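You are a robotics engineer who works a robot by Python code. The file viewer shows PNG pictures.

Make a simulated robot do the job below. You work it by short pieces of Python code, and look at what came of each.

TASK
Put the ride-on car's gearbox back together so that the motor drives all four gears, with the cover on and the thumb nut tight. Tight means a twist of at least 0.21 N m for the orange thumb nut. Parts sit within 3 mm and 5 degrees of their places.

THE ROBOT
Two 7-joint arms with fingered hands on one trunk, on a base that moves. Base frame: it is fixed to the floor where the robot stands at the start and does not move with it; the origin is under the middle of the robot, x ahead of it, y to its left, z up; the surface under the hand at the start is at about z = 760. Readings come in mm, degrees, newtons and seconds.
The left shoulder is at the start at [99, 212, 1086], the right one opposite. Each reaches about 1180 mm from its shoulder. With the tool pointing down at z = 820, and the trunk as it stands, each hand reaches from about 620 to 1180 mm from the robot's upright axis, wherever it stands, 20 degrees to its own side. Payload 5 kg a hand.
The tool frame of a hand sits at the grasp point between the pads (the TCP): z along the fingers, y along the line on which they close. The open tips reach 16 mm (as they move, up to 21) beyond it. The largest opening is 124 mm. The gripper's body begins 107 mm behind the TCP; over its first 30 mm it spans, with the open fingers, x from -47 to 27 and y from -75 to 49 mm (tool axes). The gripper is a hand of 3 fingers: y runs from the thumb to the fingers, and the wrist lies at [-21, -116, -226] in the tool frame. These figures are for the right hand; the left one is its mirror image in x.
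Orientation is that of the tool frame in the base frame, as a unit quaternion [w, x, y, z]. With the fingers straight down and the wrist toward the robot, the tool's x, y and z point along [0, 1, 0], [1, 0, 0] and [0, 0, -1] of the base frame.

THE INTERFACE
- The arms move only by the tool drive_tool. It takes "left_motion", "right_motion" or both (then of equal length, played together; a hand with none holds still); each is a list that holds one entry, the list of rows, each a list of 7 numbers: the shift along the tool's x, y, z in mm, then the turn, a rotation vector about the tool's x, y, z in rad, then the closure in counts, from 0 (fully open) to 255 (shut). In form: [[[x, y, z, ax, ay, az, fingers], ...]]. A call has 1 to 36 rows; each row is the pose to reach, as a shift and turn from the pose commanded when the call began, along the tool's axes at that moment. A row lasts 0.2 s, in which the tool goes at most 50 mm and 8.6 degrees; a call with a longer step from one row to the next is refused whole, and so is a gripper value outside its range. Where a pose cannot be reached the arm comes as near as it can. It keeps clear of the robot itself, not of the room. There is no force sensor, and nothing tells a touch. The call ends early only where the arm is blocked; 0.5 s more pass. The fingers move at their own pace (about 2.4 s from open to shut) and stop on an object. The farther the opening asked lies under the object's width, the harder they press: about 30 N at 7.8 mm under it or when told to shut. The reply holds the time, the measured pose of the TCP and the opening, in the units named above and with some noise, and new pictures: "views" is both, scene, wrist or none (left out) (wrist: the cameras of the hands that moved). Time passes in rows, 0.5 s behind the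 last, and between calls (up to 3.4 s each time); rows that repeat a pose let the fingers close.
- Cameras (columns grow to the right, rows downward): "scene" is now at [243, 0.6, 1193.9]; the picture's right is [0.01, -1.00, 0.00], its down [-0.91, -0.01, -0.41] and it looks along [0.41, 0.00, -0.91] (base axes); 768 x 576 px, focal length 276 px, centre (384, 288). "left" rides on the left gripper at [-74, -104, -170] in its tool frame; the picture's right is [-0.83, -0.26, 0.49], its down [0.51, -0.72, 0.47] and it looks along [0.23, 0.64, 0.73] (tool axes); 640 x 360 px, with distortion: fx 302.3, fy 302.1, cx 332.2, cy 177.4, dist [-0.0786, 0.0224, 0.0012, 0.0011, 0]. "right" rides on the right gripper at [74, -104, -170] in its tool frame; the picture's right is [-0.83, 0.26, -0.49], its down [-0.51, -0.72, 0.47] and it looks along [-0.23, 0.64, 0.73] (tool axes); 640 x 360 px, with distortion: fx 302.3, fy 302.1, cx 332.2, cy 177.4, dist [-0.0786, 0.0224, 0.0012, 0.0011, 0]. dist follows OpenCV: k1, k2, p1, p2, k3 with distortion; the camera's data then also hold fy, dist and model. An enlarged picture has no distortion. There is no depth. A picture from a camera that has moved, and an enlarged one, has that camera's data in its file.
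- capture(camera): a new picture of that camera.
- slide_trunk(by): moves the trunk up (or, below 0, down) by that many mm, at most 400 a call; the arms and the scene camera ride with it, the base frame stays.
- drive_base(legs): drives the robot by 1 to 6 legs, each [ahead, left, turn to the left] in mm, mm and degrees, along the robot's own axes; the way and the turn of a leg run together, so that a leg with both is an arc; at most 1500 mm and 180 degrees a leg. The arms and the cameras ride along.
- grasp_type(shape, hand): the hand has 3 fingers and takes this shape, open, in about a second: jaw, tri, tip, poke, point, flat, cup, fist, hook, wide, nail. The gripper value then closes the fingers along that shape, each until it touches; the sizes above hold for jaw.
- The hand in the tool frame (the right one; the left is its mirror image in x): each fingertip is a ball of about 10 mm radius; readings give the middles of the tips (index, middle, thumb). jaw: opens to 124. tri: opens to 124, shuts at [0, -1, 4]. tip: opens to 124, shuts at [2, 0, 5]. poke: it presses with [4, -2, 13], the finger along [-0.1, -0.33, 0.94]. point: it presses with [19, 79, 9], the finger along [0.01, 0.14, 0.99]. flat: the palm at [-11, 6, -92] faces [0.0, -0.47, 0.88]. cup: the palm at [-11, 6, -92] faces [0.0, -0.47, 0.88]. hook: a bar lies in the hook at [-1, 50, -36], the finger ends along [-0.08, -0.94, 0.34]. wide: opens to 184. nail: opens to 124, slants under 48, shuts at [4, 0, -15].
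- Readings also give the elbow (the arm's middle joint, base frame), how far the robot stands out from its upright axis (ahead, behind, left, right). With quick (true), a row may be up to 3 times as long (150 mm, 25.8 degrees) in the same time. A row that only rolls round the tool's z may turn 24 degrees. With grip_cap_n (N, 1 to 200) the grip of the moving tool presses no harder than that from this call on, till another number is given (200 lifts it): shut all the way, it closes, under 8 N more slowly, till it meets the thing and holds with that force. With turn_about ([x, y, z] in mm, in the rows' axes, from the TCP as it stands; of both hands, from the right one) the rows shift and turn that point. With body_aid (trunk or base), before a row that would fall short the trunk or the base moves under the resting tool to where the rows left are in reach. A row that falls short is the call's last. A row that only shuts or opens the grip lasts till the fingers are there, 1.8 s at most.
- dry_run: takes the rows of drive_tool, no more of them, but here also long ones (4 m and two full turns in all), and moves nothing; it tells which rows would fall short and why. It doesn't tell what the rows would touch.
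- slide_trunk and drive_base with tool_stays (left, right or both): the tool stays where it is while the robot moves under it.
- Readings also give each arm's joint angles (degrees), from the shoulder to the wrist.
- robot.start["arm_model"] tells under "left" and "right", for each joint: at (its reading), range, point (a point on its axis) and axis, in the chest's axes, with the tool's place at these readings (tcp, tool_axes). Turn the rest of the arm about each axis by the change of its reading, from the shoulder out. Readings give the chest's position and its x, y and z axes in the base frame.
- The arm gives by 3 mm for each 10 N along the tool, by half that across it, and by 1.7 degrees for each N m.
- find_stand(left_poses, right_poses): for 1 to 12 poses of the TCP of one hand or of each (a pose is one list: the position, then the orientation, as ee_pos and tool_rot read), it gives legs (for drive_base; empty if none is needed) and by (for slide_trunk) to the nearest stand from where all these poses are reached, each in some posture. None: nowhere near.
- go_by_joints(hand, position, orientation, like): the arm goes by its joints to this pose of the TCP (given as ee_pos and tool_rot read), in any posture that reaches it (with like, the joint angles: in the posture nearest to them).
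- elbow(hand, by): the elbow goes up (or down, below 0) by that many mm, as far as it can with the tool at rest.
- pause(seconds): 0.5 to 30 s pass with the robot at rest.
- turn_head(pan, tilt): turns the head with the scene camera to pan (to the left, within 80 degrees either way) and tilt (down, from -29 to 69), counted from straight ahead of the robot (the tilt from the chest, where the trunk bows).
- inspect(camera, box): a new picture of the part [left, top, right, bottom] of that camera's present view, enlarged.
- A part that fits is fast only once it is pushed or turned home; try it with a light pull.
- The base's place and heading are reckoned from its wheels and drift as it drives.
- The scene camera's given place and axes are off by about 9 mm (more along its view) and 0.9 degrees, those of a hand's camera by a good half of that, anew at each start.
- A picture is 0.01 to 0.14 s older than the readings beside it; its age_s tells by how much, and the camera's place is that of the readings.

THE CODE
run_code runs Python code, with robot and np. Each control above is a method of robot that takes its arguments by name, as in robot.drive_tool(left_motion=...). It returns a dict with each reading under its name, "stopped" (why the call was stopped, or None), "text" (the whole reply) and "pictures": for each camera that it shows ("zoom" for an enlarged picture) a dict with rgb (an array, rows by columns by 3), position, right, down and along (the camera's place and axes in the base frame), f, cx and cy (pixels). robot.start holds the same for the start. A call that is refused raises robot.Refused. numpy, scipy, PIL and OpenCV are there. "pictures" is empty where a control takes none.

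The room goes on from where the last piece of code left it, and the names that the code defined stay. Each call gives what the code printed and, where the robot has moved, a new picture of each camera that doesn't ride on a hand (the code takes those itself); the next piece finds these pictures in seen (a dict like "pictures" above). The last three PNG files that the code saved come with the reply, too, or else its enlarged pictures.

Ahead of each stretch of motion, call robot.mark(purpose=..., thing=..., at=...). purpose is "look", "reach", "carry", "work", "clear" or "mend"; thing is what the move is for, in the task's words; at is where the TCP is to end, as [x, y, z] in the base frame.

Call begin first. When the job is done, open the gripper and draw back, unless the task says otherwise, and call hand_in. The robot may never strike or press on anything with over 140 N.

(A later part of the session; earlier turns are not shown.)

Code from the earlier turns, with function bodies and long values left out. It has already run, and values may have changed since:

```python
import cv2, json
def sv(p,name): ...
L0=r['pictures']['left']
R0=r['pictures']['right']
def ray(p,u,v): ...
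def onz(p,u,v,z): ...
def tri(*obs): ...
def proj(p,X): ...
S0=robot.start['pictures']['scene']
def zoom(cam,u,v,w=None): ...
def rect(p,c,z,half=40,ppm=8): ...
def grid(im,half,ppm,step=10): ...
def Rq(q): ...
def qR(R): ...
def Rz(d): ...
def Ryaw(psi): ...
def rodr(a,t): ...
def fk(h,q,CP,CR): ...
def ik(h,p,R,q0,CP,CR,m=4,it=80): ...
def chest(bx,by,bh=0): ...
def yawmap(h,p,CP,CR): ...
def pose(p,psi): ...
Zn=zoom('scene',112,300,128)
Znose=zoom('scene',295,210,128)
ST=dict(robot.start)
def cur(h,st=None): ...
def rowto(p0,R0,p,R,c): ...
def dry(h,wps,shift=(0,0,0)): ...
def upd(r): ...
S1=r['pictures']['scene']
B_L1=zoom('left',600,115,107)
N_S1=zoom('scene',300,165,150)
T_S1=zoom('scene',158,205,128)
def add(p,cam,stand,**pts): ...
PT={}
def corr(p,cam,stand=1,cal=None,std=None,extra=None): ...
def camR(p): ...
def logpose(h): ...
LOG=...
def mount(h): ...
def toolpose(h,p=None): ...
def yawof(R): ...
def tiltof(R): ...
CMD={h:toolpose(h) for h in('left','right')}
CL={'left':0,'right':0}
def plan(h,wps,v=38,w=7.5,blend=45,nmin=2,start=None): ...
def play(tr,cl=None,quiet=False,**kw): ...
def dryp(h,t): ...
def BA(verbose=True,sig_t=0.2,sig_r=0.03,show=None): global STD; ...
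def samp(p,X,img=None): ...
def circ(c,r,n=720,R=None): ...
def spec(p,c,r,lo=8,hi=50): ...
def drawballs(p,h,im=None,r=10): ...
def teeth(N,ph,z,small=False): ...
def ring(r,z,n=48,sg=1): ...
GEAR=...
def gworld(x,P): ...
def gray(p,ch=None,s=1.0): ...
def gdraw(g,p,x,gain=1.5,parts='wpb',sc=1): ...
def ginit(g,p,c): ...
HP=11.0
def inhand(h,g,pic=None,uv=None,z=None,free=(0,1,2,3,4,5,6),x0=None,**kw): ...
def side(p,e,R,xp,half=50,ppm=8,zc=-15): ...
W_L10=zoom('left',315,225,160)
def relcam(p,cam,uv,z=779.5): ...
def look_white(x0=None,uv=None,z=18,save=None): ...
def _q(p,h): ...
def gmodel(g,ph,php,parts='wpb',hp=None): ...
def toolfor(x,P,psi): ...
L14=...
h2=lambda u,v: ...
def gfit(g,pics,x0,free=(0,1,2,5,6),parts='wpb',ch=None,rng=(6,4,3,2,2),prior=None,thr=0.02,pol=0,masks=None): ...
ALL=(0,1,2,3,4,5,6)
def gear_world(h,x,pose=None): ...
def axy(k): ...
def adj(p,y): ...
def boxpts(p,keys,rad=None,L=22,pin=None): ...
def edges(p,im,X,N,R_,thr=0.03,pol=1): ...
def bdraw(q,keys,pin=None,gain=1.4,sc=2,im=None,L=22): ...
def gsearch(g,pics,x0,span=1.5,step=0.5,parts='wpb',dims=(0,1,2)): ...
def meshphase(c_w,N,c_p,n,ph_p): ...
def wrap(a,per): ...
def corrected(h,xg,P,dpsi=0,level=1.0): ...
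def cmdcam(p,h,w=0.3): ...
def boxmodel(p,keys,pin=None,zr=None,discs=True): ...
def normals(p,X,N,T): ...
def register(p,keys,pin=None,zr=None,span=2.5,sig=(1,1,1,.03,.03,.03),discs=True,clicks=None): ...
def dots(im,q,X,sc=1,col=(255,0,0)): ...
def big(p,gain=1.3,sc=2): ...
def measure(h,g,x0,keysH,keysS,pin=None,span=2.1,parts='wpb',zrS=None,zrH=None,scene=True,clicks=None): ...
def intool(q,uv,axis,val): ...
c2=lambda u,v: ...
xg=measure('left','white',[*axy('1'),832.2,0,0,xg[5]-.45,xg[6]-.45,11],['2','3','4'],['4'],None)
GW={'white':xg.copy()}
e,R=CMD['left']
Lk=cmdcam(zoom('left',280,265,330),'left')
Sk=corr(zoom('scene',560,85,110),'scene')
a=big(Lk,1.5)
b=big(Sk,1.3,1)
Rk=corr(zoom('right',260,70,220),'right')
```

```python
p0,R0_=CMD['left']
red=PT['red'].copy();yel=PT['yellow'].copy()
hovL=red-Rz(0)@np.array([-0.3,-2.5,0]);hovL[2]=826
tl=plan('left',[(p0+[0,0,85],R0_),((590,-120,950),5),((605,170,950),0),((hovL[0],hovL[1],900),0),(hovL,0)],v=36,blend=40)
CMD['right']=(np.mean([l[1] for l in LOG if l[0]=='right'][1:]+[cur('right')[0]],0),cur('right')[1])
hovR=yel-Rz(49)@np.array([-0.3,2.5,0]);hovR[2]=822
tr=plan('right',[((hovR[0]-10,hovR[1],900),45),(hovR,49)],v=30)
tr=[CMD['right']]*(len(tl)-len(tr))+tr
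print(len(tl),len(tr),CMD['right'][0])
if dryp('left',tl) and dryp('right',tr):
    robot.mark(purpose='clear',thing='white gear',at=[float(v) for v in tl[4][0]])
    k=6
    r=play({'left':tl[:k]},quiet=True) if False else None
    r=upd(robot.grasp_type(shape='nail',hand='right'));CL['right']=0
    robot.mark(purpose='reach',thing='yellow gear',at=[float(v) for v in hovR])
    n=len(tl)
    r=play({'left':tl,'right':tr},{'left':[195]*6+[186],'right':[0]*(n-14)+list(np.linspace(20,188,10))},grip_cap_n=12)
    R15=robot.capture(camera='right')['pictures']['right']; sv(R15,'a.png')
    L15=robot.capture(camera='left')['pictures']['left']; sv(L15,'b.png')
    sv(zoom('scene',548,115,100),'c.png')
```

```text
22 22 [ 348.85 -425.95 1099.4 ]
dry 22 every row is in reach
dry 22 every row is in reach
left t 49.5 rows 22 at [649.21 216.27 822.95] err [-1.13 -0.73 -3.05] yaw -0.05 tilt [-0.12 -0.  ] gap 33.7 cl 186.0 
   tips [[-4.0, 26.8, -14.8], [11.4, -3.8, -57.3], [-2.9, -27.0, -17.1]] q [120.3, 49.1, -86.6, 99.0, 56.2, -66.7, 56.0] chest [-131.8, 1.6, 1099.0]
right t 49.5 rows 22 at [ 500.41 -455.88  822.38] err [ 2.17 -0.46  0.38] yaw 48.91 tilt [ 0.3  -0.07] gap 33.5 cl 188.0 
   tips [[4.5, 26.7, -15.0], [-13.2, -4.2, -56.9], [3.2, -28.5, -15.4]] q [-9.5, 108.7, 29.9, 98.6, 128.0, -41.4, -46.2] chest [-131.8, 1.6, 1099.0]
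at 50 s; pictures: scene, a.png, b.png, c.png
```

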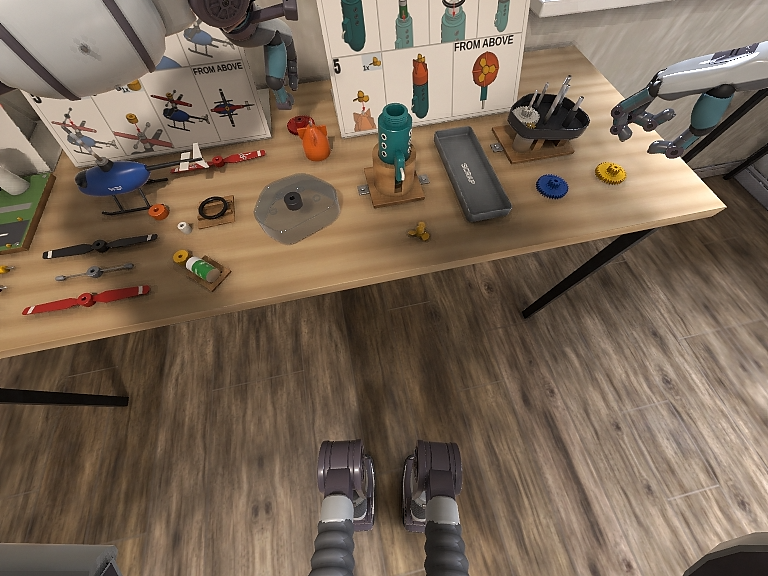

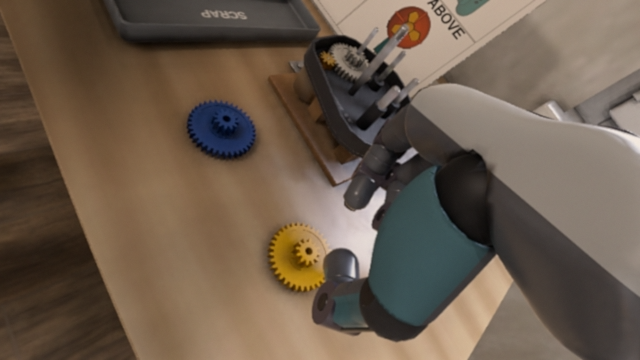

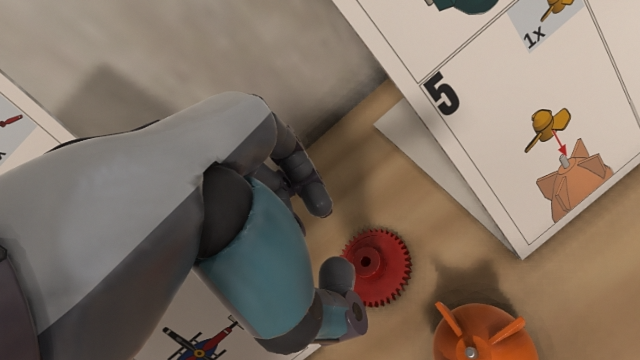

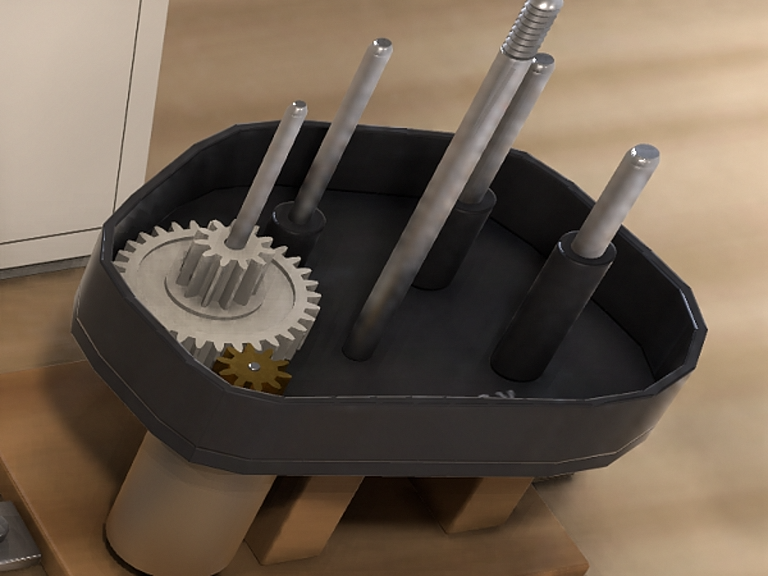

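```python
Bs=corr(zoom('scene',535,115,64),'scene');Bs2=corr(zoom('scene',548,105,128),'scene')
ys,i2,Xs=register(Bs2,['1','2','3','4','stud'],None,{'1':(864,845)},span=1.5);print(ys,i2)
Br=cmdcam(zoom('right',352,62,107),'right')
q=adj(Bs2,ys)
for z in (832.2,836,841): print(z,proj(adj(Bs,ys),[*axy('1'),z]),proj(Br,[*axy('1'),z])*2)
print('pin',proj(adj(Bs,ys),PT['pin']),proj(Br,PT['pin'])*2)
sv(Bs,'a.png');sv({'rgb':big(Br,1.5)},'b.png')
```

```text
[-0.13  0.14 -0.28  0.    0.01 -0.  ] {'1': '37/38', '2': '42/50', 'd2': '21/24', '3': '17/50', 'd3': '21/24', '4': '35/36', 'd4': '20/24', 'stud': '50/52', 'dstud': '24/24'}
832.2 [[306.71 218.82]] [[686.87 279.42]]
836 [[317.22 195.96]] [[709.85 248.  ]]
841 [[331.25 165.44]] [[740.72 205.81]]
pin [[336.66 407.56]] [[353.04 329.58]]
at 50 s; pictures: a.png, b.png
```

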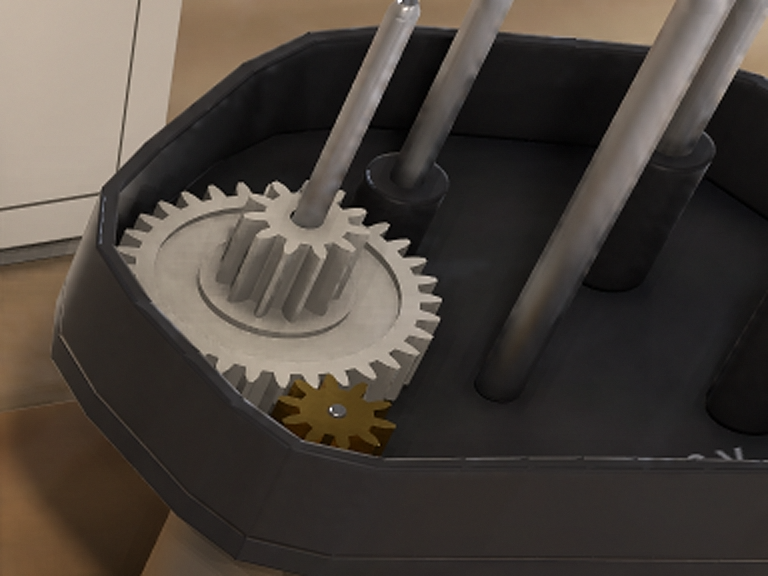

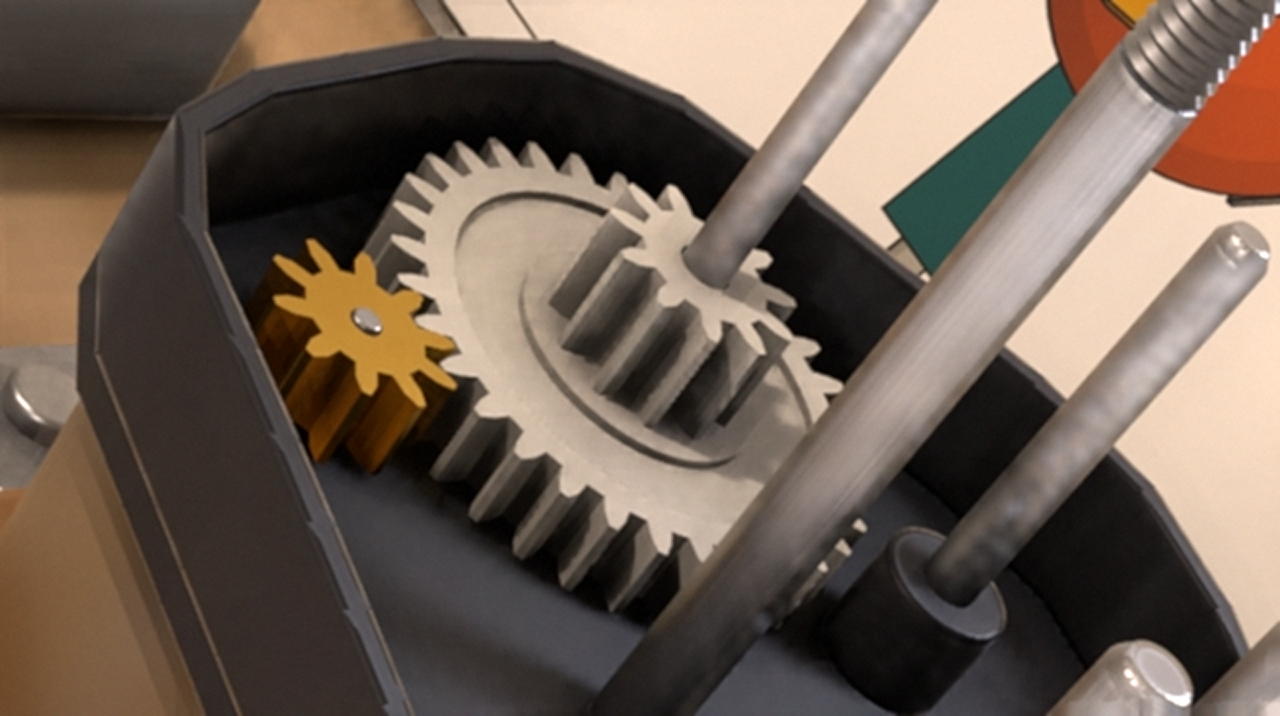

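```python
Y15=zoom('right',310,245,160);U15=zoom('right',222,128,107);X15=zoom('right',375,65,160)
sv({'rgb':np.vstack([big(Y15,1.2,1),big(U15,1.5,1)])},'a.png');sv({'rgb':big(X15,1.2,2)},'b.png')
F15=zoom('scene',640,140,128);sv(F15,'c.png')
for n in ('A1','A2','A3','A4','stud','pin'): print(n,proj(cmdcam(X15,'right'),PT[n])*2+.5)
print(proj(cmdcam(Y15,'right'),PT['yellow']),proj(cmdcam(U15,'right'),PT['blue'])+[0,358])
print(mount('right'),len(LOG))
```

```text
A1 [[638.3   87.17]]
A2 [[851.27 270.11]]
A3 [[944.02 489.74]]
A4 [[790.84 557.85]]
stud [[868.63  68.53]]
pin [[269.71 323.01]]
[[313.94 203.92]] [[346.03 493.88]]
(array([  74.05, -103.49, -171.03]), array([[-0.83, -0.51, -0.23],
       [ 0.26, -0.72,  0.64],
       [-0.49,  0.47,  0.73]]), array([0.83, 0.81, 1.38])) 30
at 50 s; pictures: a.png, b.png, c.png
```

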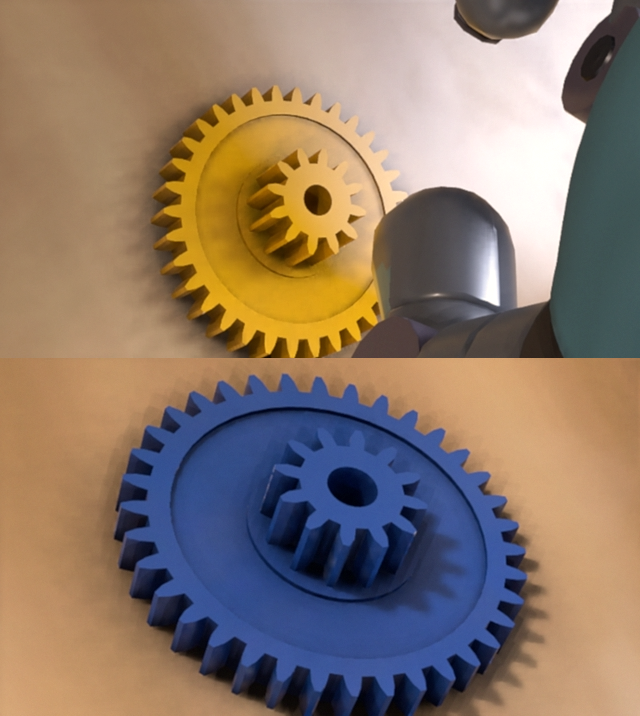

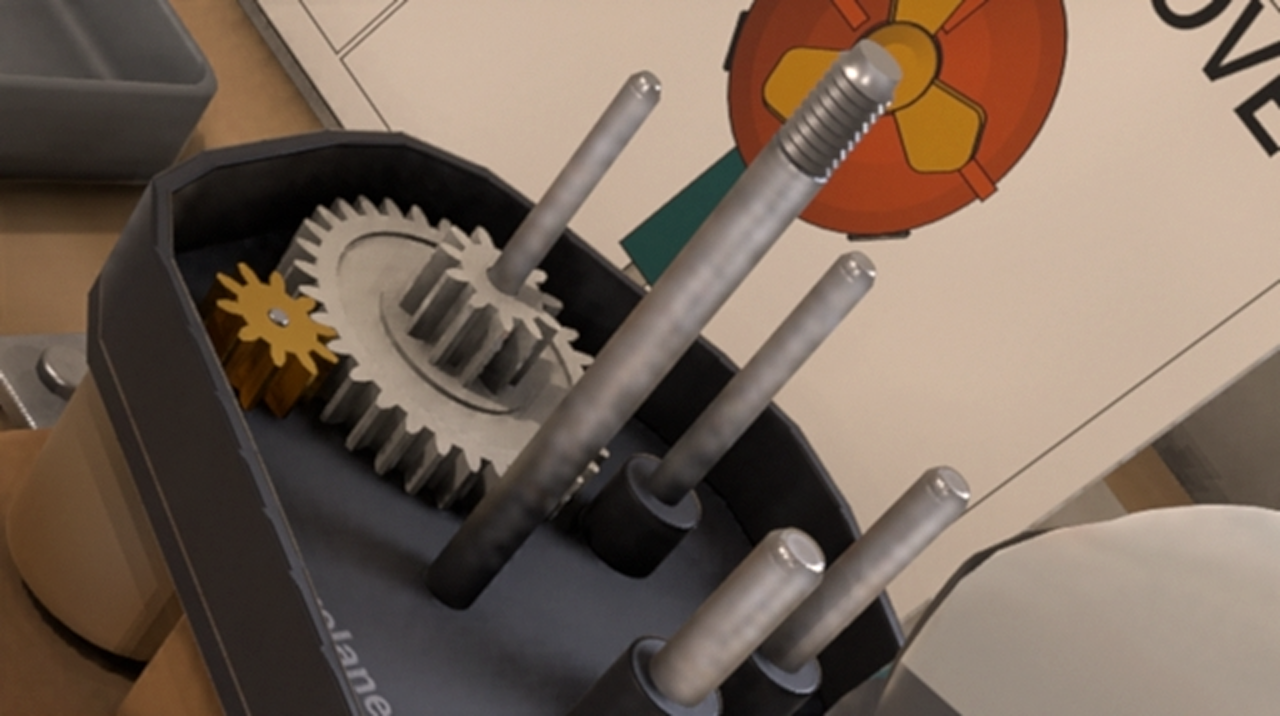

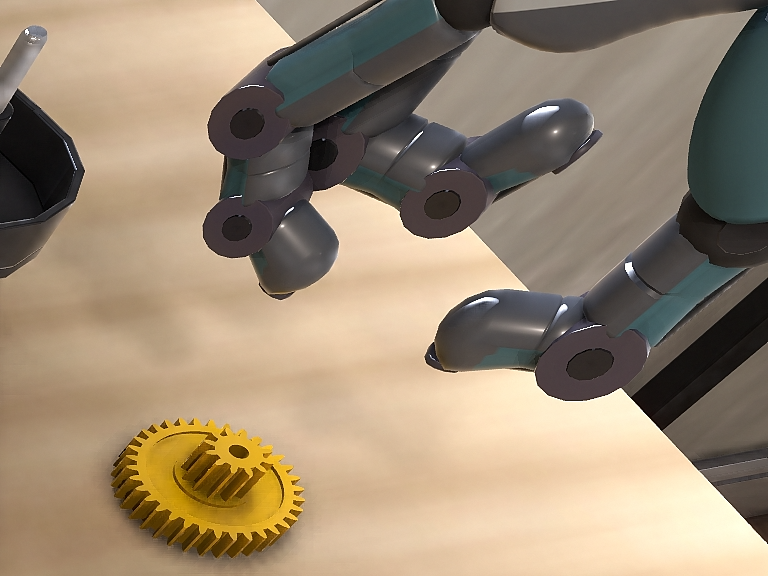

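```python
def fused(p,h,w=0.4):
    t,Q,_=mount(h);e,R=CMD[h];q=dict(p);q['position']=(1-w)*(e+R@t)+w*np.array(p['position']);return q
add(fused(Y15,'right'),'right',1,yellow=(317.5,199));add(fused(U15,'right'),'right',1,blue=(352.5,486-358))
add(fused(X15,'right'),'right',1,A1=h2(647,82),A2=h2(860,264),A3=h2(953,483),A4=h2(802,552),stud=h2(878,63),pin=h2(279,317))
add(F15,'scene',1,yellow=(239,451),A4=(36,34))
D15=zoom('left',420,300,240);print(proj(cmdcam(D15,'left'),[PT['red'],PT['nose'],PT['postL']]));sv({'rgb':big(D15,1.5,2)},'a.png')
BA(sig_t=0.6,sig_r=0.04,show=['A1','A2','A3','A4','yellow','blue','red'])
for n,Z,cam in (('yellow',cmdcam(Y15,'right'),0),('blue',cmdcam(U15,'right'),0),('red',cmdcam(D15,'left'),0)):
    for N in {'yellow':(33,34,35),'blue':(35,36,37),'red':(37,38,39)}[n]:
        GEAR[n]['N']=N;fr=(0,1,2,5,6) if n!='red' else (0,1,2,5)
        x0=gsearch(n,[Z],ginit(n,Z,PT[n]),2,0.5,dims=(0,1)) ;x0=ginit(n,Z,x0[:3])
        x,i=gfit(n,[Z],x0,free=fr,ch=(0.5,0.5,0) if n=='yellow' else None);print(n,N,x,i)
```

```text
[[173.63  90.54]
 [438.14 322.29]
 [567.85  89.13]]
cost 33.529975261289614 n 104
scene [-2.67 -3.28  5.28  0.4  -0.77  0.19] +- [1.53 1.33 1.36 0.1  0.1  0.12]
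left [-5.48 -3.96  0.16 -0.18 -0.44 -0.34] +- [0.69 0.8  0.96 0.1  0.09 0.1 ]
right [-2.26 -0.2  -1.37 -0.64  0.   -0.2 ] +- [1.08 1.04 1.16 0.13 0.1  0.1 ]
std [-0.17  1.86  0.11]
     A1 [ 597.62 -274.28  866.41] +- [0.58 0.55 0.66]
     A2 [ 622.84 -300.61  866.47] +- [0.62 0.58 0.66]
     A3 [ 615.87 -338.86  866.52] +- [0.68 0.62 0.66]
     A4 [ 578.17 -353.61  866.42] +- [0.69 0.63 0.66]
   blue [ 459.34 -324.16  779.27] +- [0.69 0.7  0.64]
    red [650.09 214.18 778.65] +- [1.37 0.97 1.37]
 yellow [ 496.03 -452.96  779.28] +- [0.87 0.83 0.65]
('right', 1, 'S4', array([-0.49,  2.04]))
('scene', 'known', 8, array([-0.75,  1.94]))
('scene', 'known', 8, array([-3.48,  5.51]))
('scene', 'known', 8, array([-4.08, -0.96]))
yellow 33 [ 494.45 -453.22  780.81    0.      0.     10.54    5.12   11.  ] (180, 514, 0.47)
yellow 34 [ 496.49 -452.81  778.72    0.      0.      5.16    1.7    11.  ] (365, 524, 0.25)
yellow 35 [ 500.13 -451.9   772.42    0.      0.     10.21    1.91   11.  ] (167, 534, 0.64)
blue 35 [ 458.1  -326.71  782.98    0.      0.      5.62   12.53   11.  ] (174, 534, 0.51)
blue 36 [ 459.93 -323.3   778.57    0.      0.      2.49   12.6    11.  ] (375, 544, 0.29)
blue 37 [ 462.13 -319.4   773.35    0.      0.      7.84   12.98   11.  ] (154, 554, 0.69)
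red 37 [647.87 213.04 782.46   0.     0.     4.86   0.    11.  ] (184, 410, 0.29)
red 38 [648.91 214.24 781.01   0.     0.     1.59   0.    11.  ] (266, 420, 0.25)
red 39 [649.79 214.4  781.17   0.     0.     6.45   0.    11.  ] (169, 430, 0.45)
at 50 s; pictures: a.png
```

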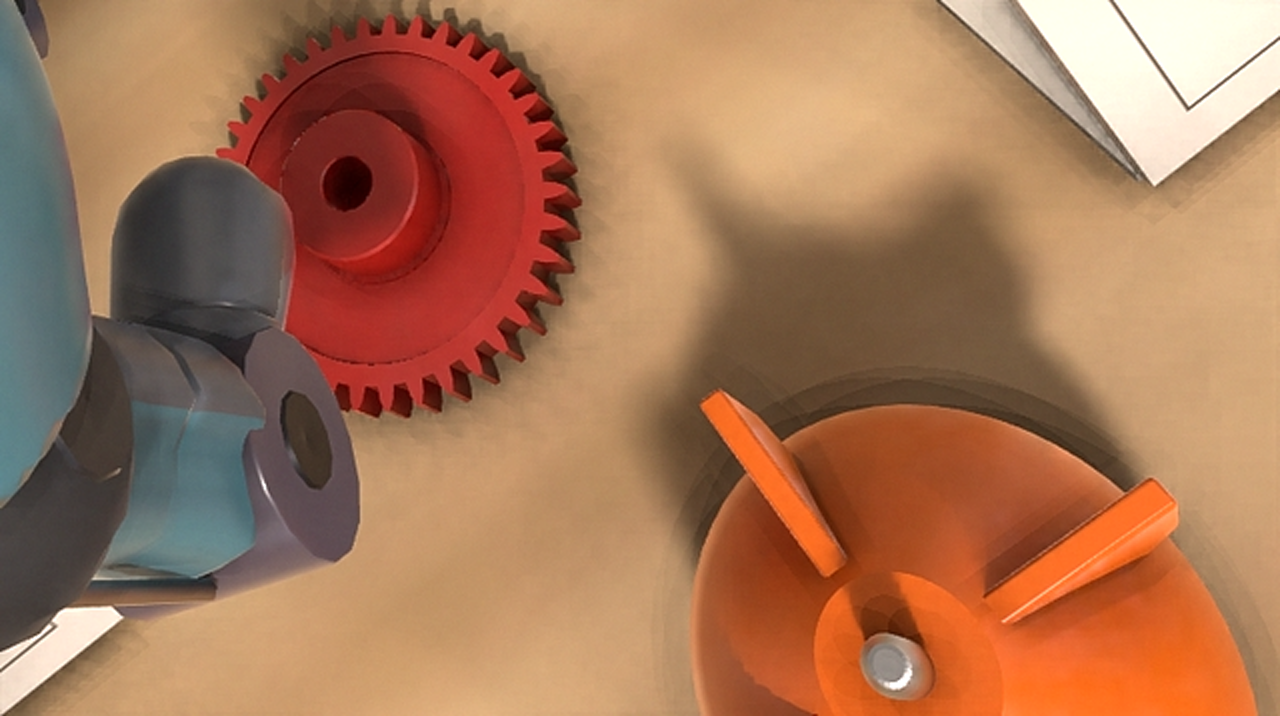

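```python
GEAR['yellow']['N']=34;GEAR['blue']['N']=36;GEAR['red']['N']=38;GS=1.007
CH={'yellow':(0.7,0.5,-0.6),'white':None,'blue':None,'red':None}
Y16=zoom('right',325,235,200);qr=cmdcam(Y16,'right');qs=corr(F15,'scene')
x,i=gfit('yellow',[qr,qs],ginit('yellow',qr,PT['yellow']),free=(0,1,2,5,6));print(x,i)
e,R=CMD['right']
def ballpts(q,X,r):
    d=X-q['position'];d/=np.linalg.norm(d);a=np.cross(d,[0,0,1]);a/=np.linalg.norm(a);return circ(X,r,90,np.array([a,np.cross(d,a),d]).T)
a=big(qr,1.2);b=big(qs,1.3)
for t_,rr in zip(ST['right_fingertips'],(9.5,9.5,10.5)):
    X=e+R@np.array(t_)
    for u in proj(qr,ballpts(qr,X,rr))*2+.5: cv2.circle(a,tuple(int(v) for v in u),1,(0,255,0),-1)
    for u in proj(qs,ballpts(qs,X,rr))*2+.5: cv2.circle(b,tuple(int(v) for v in u),1,(0,255,0),-1)
sv({'rgb':a},'a.png');sv({'rgb':b[300:1150,200:1350]},'b.png')
print('gear in tool',R.T@(x[:3]-e))
```

```text
[ 496.01 -452.91  779.4     0.      0.      5.16    1.81   11.  ] (711, 1048, 0.26)
gear in tool [ 3.33  0.44 42.6 ]
at 50 s; pictures: a.png, b.png
```

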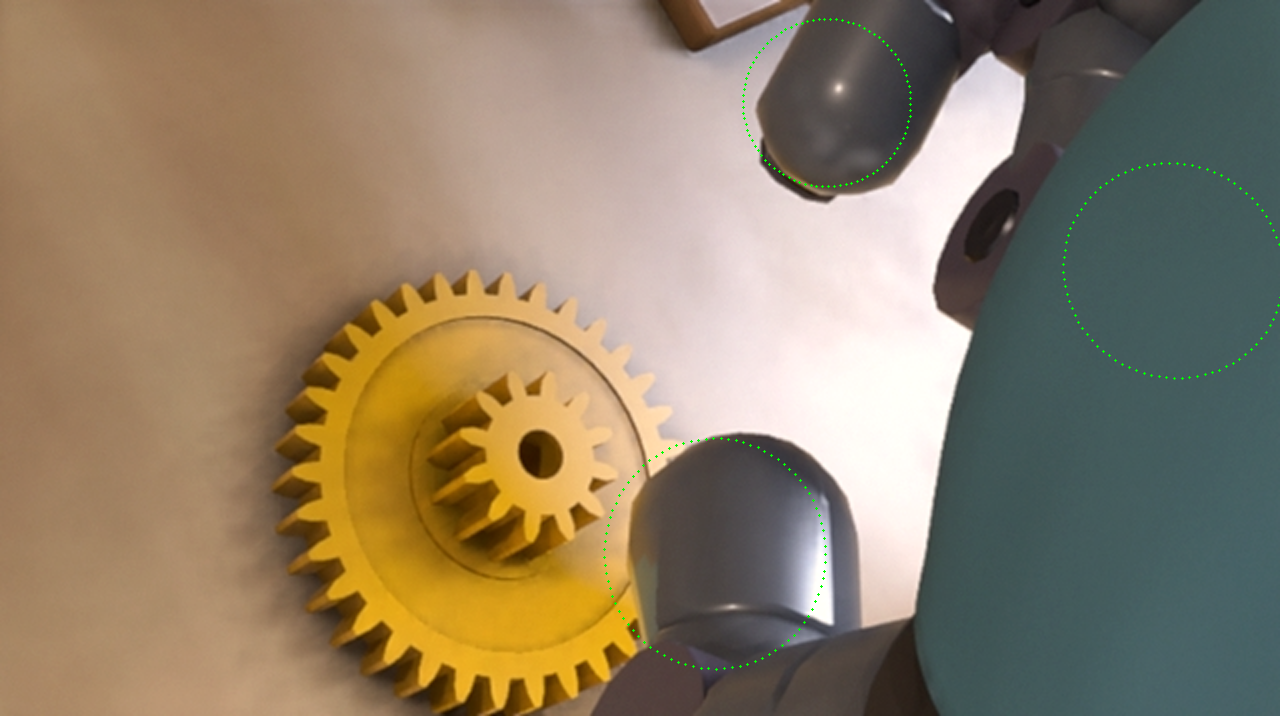

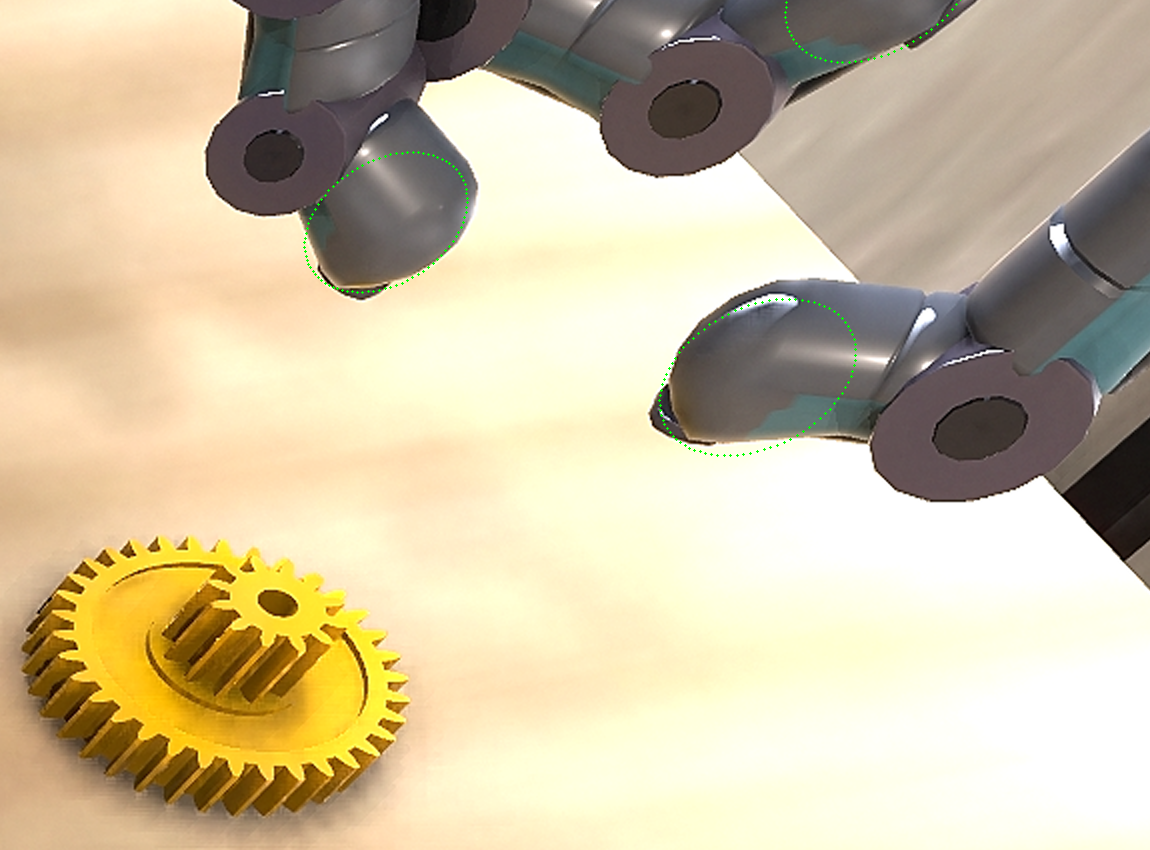

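```python
s2=lambda u,v:((u+200-.5)/2,(v+300-.5)/2)
for k,(t_,d1,d2) in enumerate(((ST['right_fingertips'][0],(16,7),(7,-7)),(ST['right_fingertips'][2],(29,-2),(10,-15)))):
    X=e+R@np.array(t_);Y,res=tri((qr,*(proj(qr,X)[0]+np.array(d1)/2)),(qs,*(proj(qs,X)[0]+np.array(d2)/2)));print('ball in tool',R.T@(Y-e),res,'above gear top',Y[2]-x[2])
Y,res=tri((qr,*h2(793,180)),(qs,*s2(355,294)));print('index nail',R.T@(Y-e),res,'above wheel',Y[2]-(x[2]-11.1))
Z=zoom('right',321,305,107);sv(Z,'a.png');Zcap=cmdcam(Z,'right')
xl,i,q=inhand('left','white',W_L10,uv=(385,217),z=16,pol=1);print('left, 0.8 above the good grasp',xl,i)
```

```text
ball in tool [  2.59  26.62 -15.32] [0.1, 0.1] above gear top 57.920797607718896
ball in tool [  1.22 -27.96 -16.87] [0.3, 0.3] above gear top 59.46300129589872
index nail [ 0.8  23.48 -2.86] [0.5, 0.5] above wheel 56.556860665353156
left, 0.8 above the good grasp [-0.51 -4.74 14.96  0.21 -0.16  4.52 32.2  11.  ] (302, 492, 0.25)
at 50 s; pictures: a.png
```

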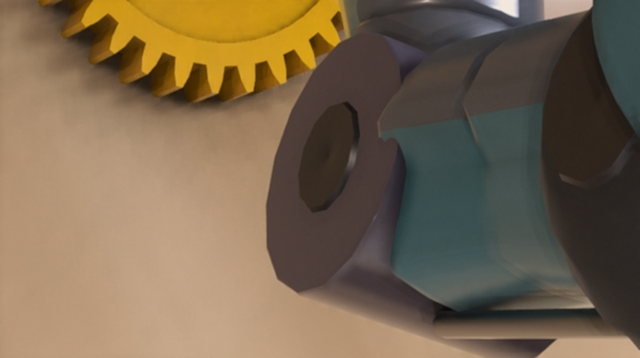

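```python
g=e+R@np.array([1.3,1.0,57.9])
t=plan('right',[(g+[0,0,22],R),(g,R)],v=14)
robot.mark(purpose='reach',thing='yellow gear',at=[float(v) for v in g])
r=play({'right':t})
def look_in(h,g,x0,save=None,pol=0):
    W=zoom(h,*( (325,225) if h=='left' else (335,225)),150);q=_q(W,h);fr=ALL if GEAR[g]['n'] else ALL[:6];best=None
    for dy in (0,-1.5,1.5):
      for dx in (0,-1.5,1.5):
        c=np.array(x0[:3])+[dy,dx,0];xi=np.array(ginit(g,q,c)+[HP]);xi[3:5]=x0[3:5] if len(x0)>4 else 0
        if len(x0)>6 and dy==0 and dx==0: xi[5:7]=x0[5:7]
        x,i=gfit(g,[q],gsearch(g,[q],xi,0.9,0.3,dims=(0,1)),free=fr,rng=(5,3,2,1.5),pol=pol)
        if best is None or i[0]>best[1][0]: best=(x,i)
    x,i=best;print(g,'in hand',x,i)
    if save: sv({'rgb':gdraw(g,q,x,1.3,sc=2)},save)
    return x
xi=look_in('right','yellow',[-0.6,2.0,15.3],'a.png')
sv(zoom('scene',618,168,80),'b.png')
```

```text
right t 51.4 rows 7 at [ 498.9  -453.51  764.12] err [0.99 0.31 0.02] yaw 48.90 tilt [ 0.19 -0.05] gap 33.1 cl 188.0 
   tips [[4.5, 26.7, -15.0], [-13.2, -4.2, -56.9], [3.2, -28.5, -15.4]] q [-16.8, 109.4, 30.9, 97.9, 129.4, -35.9, -49.8] chest [-131.5, 1.6, 1099.0]
yellow in hand [-0.38  2.54 15.4   0.38 -0.05  9.3  12.85 11.  ] (282, 524, 0.26)
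at 51 s; pictures: scene, a.png, b.png
```

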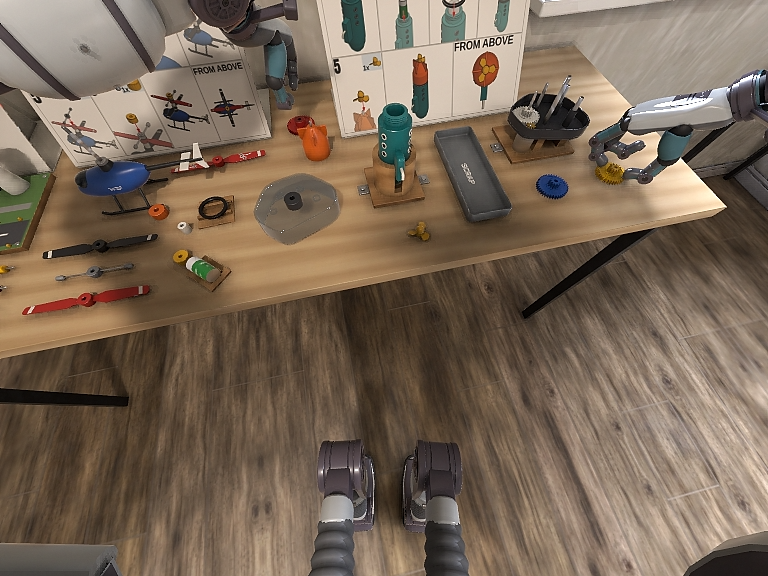

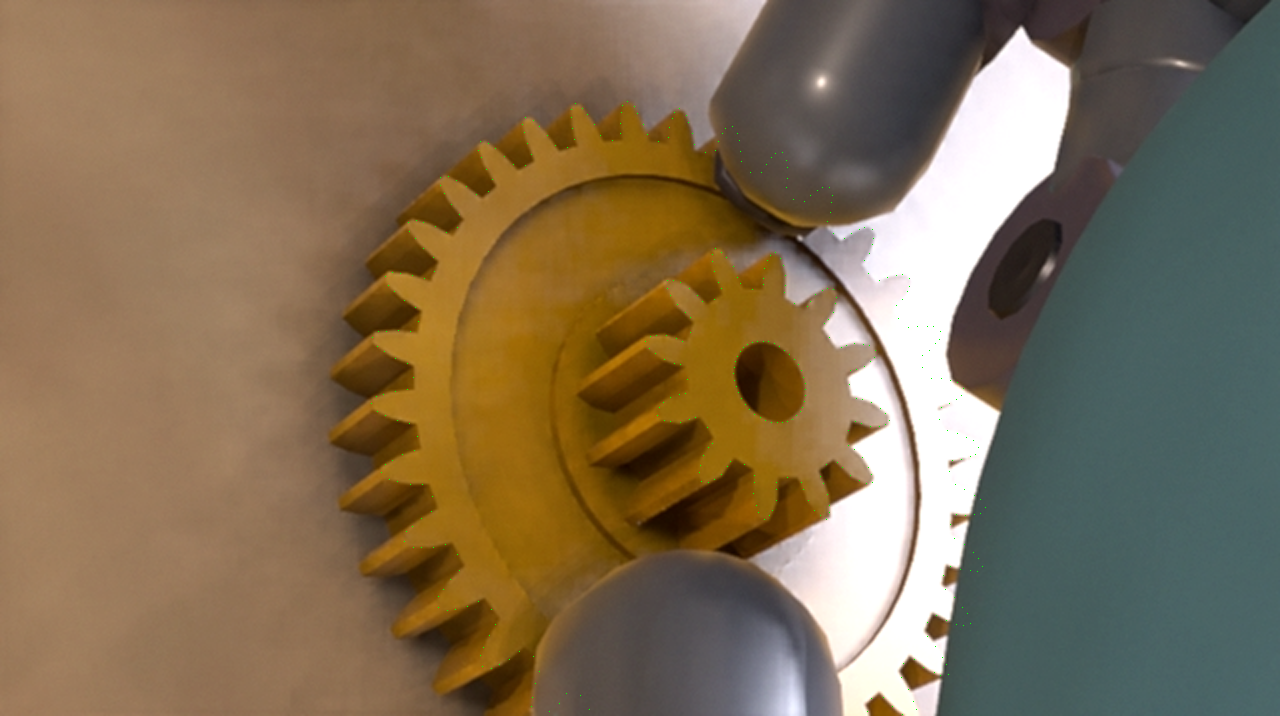

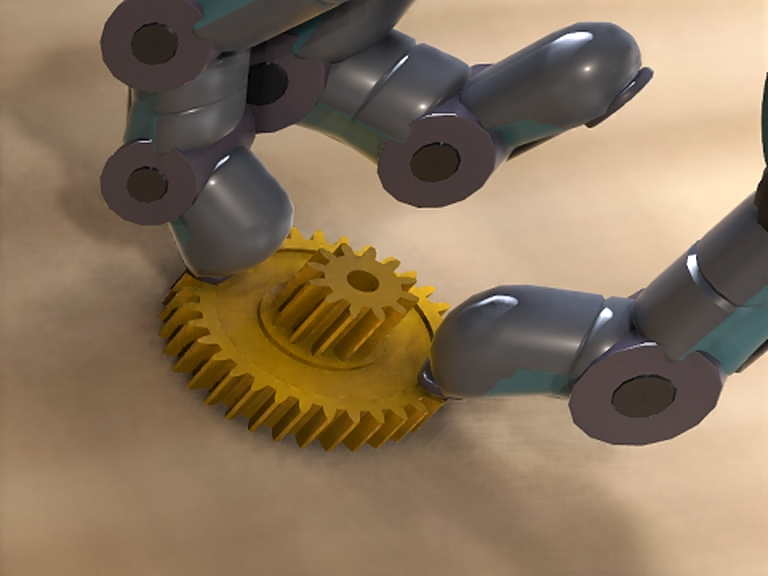

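```python
r=play({'right':[CMD['right']]*2},{'right':255},grip_cap_n=12)
r=upd(robot.pause(seconds=0.5));print(r['right_finger_gap'],r['right_fingertips'])
xi=look_in('right','yellow',xi[:3]+[-1,0,0],'a.png')
p0,R0_=CMD['right']
robot.mark(purpose='carry',thing='yellow gear',at=[float(v) for v in p0+[0,0,14]])
r=play({'right':[(p0+[0,0,d],R0_) for d in (1,3,7,14)]})
xi=look_in('right','yellow',xi,'b.png')
sv(zoom('scene',620,163,80),'c.png')
```

```text
right t 53.1 rows 2 at [ 498.27 -455.93  765.87] err [ 0.36 -2.12  1.77] yaw 48.81 tilt [ 0.26 -0.02] gap 15.1 cl 255.0 
   tips [[5.3, 16.1, -15.2], [-13.1, -3.7, -66.5], [2.3, -20.4, -16.9]] q [-16.7, 109.4, 30.9, 97.9, 129.4, -35.9, -49.8] chest [-131.7, 1.7, 1099.0]
15.1 [[5.3, 16.1, -15.2], [-13.1, -4.2, -70.1], [2.3, -20.4, -16.9]]
yellow in hand [-2.29  2.93 14.08  0.31 -0.07  4.45 18.24 11.  ] (261, 524, 0.26)
right t 54.8 rows 4 at [ 498.51 -454.32  778.11] err [ 0.6  -0.51  0.01] yaw 48.92 tilt [0.24 0.01] gap 14.8 cl 255.0 
   tips [[4.6, 16.3, -14.2], [-13.9, -2.6, -70.1], [3.2, -21.4, -16.3]] q [-14.9, 109.0, 30.7, 98.3, 128.7, -37.2, -48.6] chest [-131.8, 1.7, 1099.0]
yellow in hand [-2.23  3.17 13.32  0.53 -0.26  3.52 17.43 11.  ] (236, 524, 0.27)
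at 55 s; pictures: scene, a.png, b.png, c.png
```

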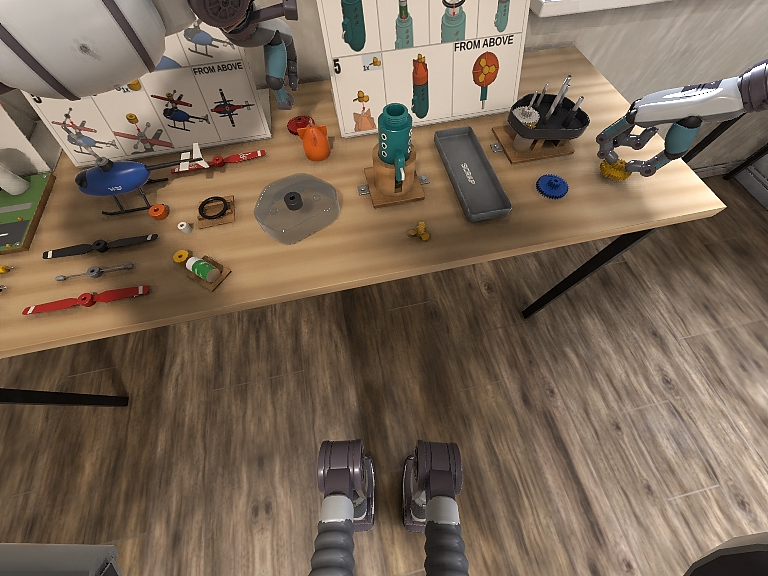

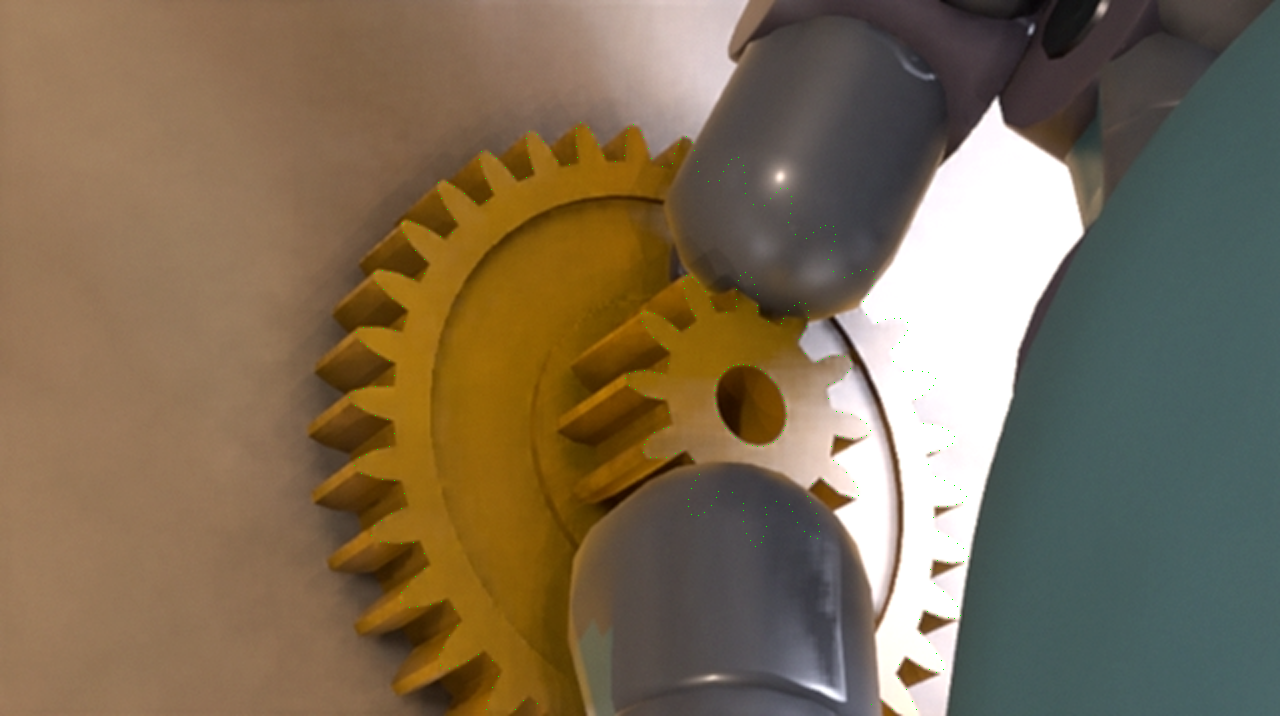

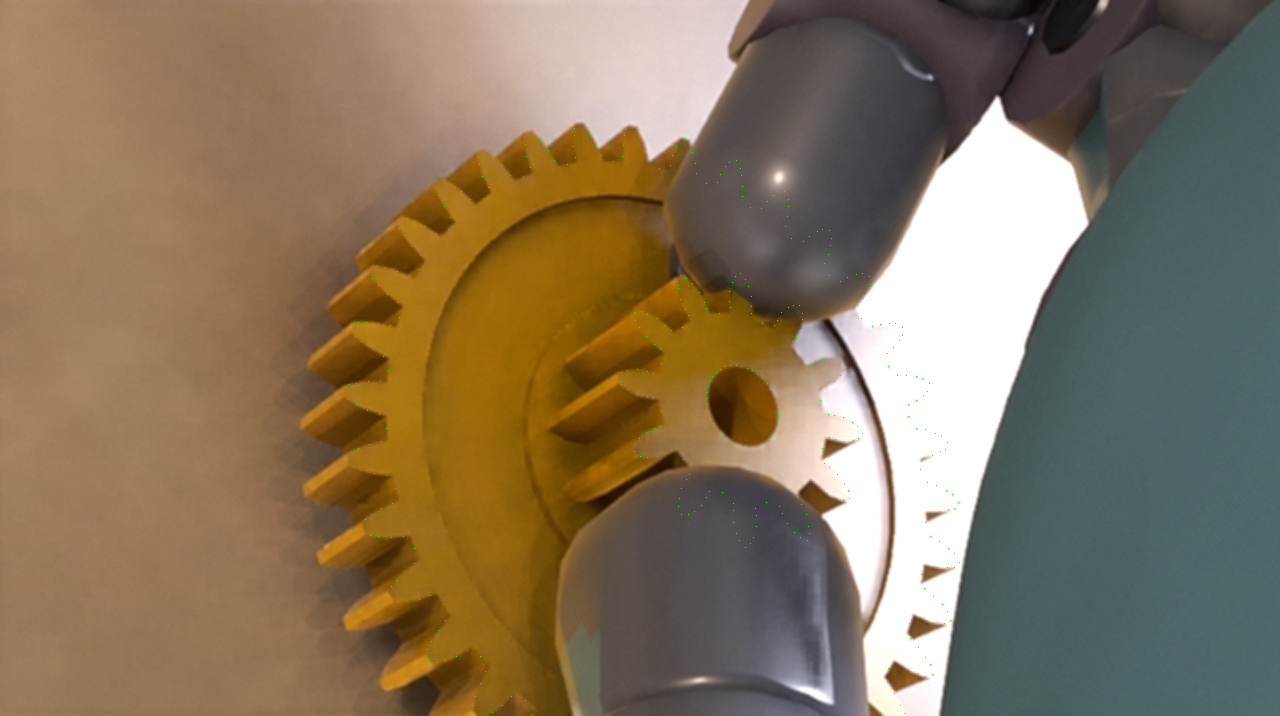

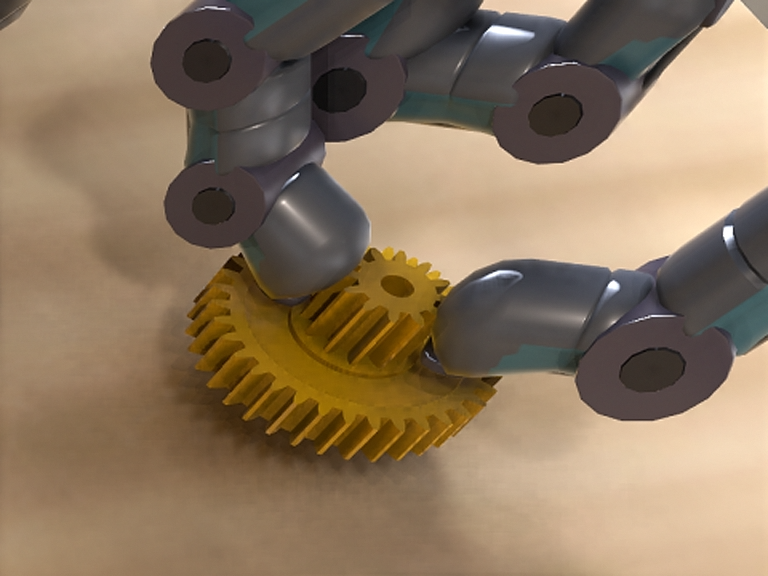

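```python
Wa=zoom('right',335,225,107)
r=upd(robot.pause(seconds=1.0));print(r['right_finger_gap'],r['right_fingertips'])
Wb=zoom('right',335,225,107)
xi2=look_in('right','yellow',xi,'b.png')
def shift(a,b,box):
    l,t,r_,b_=box;A=cv2.cvtColor(a['rgb'],cv2.COLOR_RGB2GRAY).astype(np.float32);B=cv2.cvtColor(b['rgb'],cv2.COLOR_RGB2GRAY).astype(np.float32)
    w=np.eye(2,3,dtype=np.float32);_,w=cv2.findTransformECC(A[t:b_,l:r_],B[t:b_,l:r_],w,cv2.MOTION_TRANSLATION);return w[:,2]
u=proj(_q(Wa,'right'),xi[:3])[0].astype(int);print(u,'bore shift px',shift(Wa,Wb,(u[0]-60,u[1]-40,u[0]+60,u[1]+35)))
```

```text
14.8 [[4.6, 16.3, -14.2], [-13.9, -2.6, -70.1], [3.2, -21.4, -16.3]]
yellow in hand [-2.24  3.2  13.37  0.38 -0.2   3.5  17.43 11.  ] (248, 524, 0.27)
[391 213] bore shift px [ 0.02 -0.02]
at 56 s; pictures: scene, b.png
```

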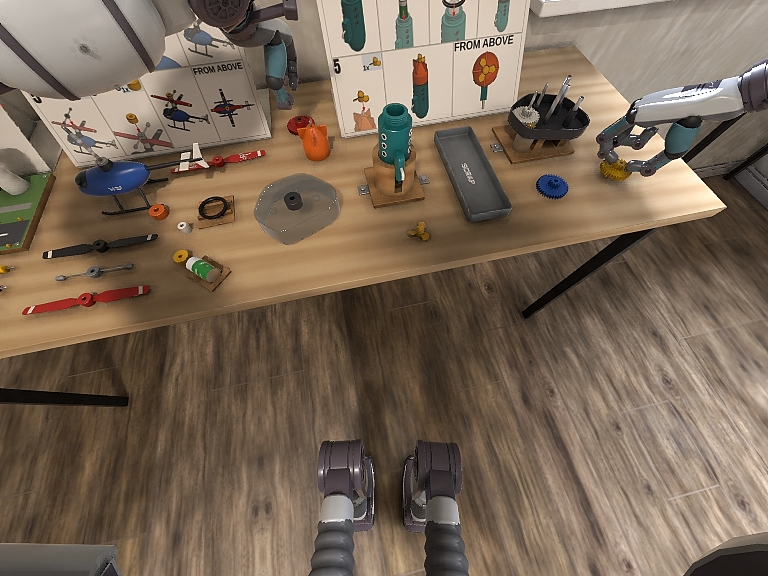

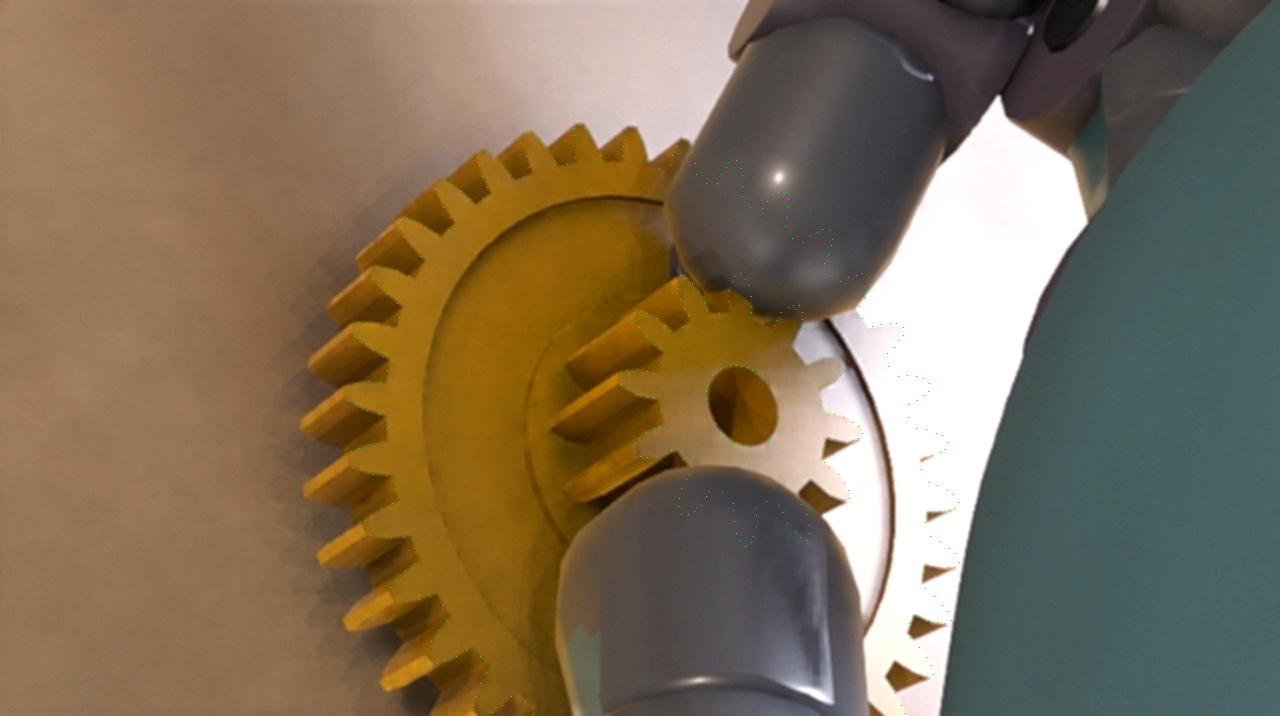

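```python
xi=xi2
Bs2=corr(zoom('scene',548,105,128),'scene');ys,i2,Xs=register(Bs2,['1','2','3','4','stud'],None,{'1':(864,845)},span=1.5)
xw_,i=gfit('white',[adj(Bs2,ys)],np.r_[axy('1'),832.0,0,0,GW['white'][5:]],free=(0,1,2,5,6));print('white now',xw_,i,axy('1'))
want=meshphase(axy('2'),34,axy('1'),11,GW['white'][6]);psi=49+wrap(want-xi[5]-49,360/34);print(want,psi)
pT,RT=toolfor(xi,[*axy('2'),892],psi);p0,R0_=CMD['right']
t=plan('right',[((p0[0]+5,p0[1]+5,930),R0_),((pT[0],pT[1],935),RT),(pT,RT)],v=28,blend=45)
print(np.array([a for a,_ in t]))
if dryp('right',t):
    robot.mark(purpose='carry',thing='yellow gear',at=[float(v) for v in pT])
    r=play({'right':t})
    R17=robot.capture(camera='right')['pictures']['right']
    xi=look_in('right','yellow',xi)
    sv(R17,'a.png');sv(zoom('scene',560,85,128),'b.png')
```

```text
white now [ 598.82 -274.63  831.52    0.      0.     24.36   19.3    11.  ] (368, 492, 0.25) [ 597.68 -274.26]
1.2024496515280259 50.646696372288034
[[ 498.2  -453.52  787.01]
 [ 498.79 -452.93  804.82]
 [ 499.67 -452.06  831.55]
 [ 500.55 -451.18  858.27]
 [ 501.43 -450.3   885.  ]
 [ 504.72 -446.51  907.87]
 [ 512.86 -436.9   923.  ]
 [ 525.85 -421.46  930.39]
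 [ 542.72 -401.36  931.61]
 [ 559.9  -380.87  932.3 ]
 [ 577.09 -360.38  932.99]
 [ 594.28 -339.89  933.69]
 [ 611.36 -319.52  934.21]
 [ 623.16 -305.45  926.31]
 [ 626.82 -301.09  905.4 ]
 [ 626.82 -301.09  887.56]
 [ 626.82 -301.09  878.64]]
dry 17 every row is in reach
right t 59.7 rows 17 at [ 626.78 -300.12  877.36] err [-0.04  0.97 -1.28] yaw 50.50 tilt [ 0.04 -0.23] gap 14.2 cl 255.0 
   tips [[6.3, 15.3, -13.6], [-13.2, -3.3, -71.1], [3.1, -21.2, -15.8]] q [-20.8, 131.3, 40.7, 88.0, 137.6, -37.4, -40.0] chest [-132.3, 1.4, 1097.9]
yellow in hand [-2.74  3.41 12.88  1.   -1.89  3.99 18.03 11.  ] (239, 524, 0.3)
at 60 s; pictures: scene, a.png, b.png
```

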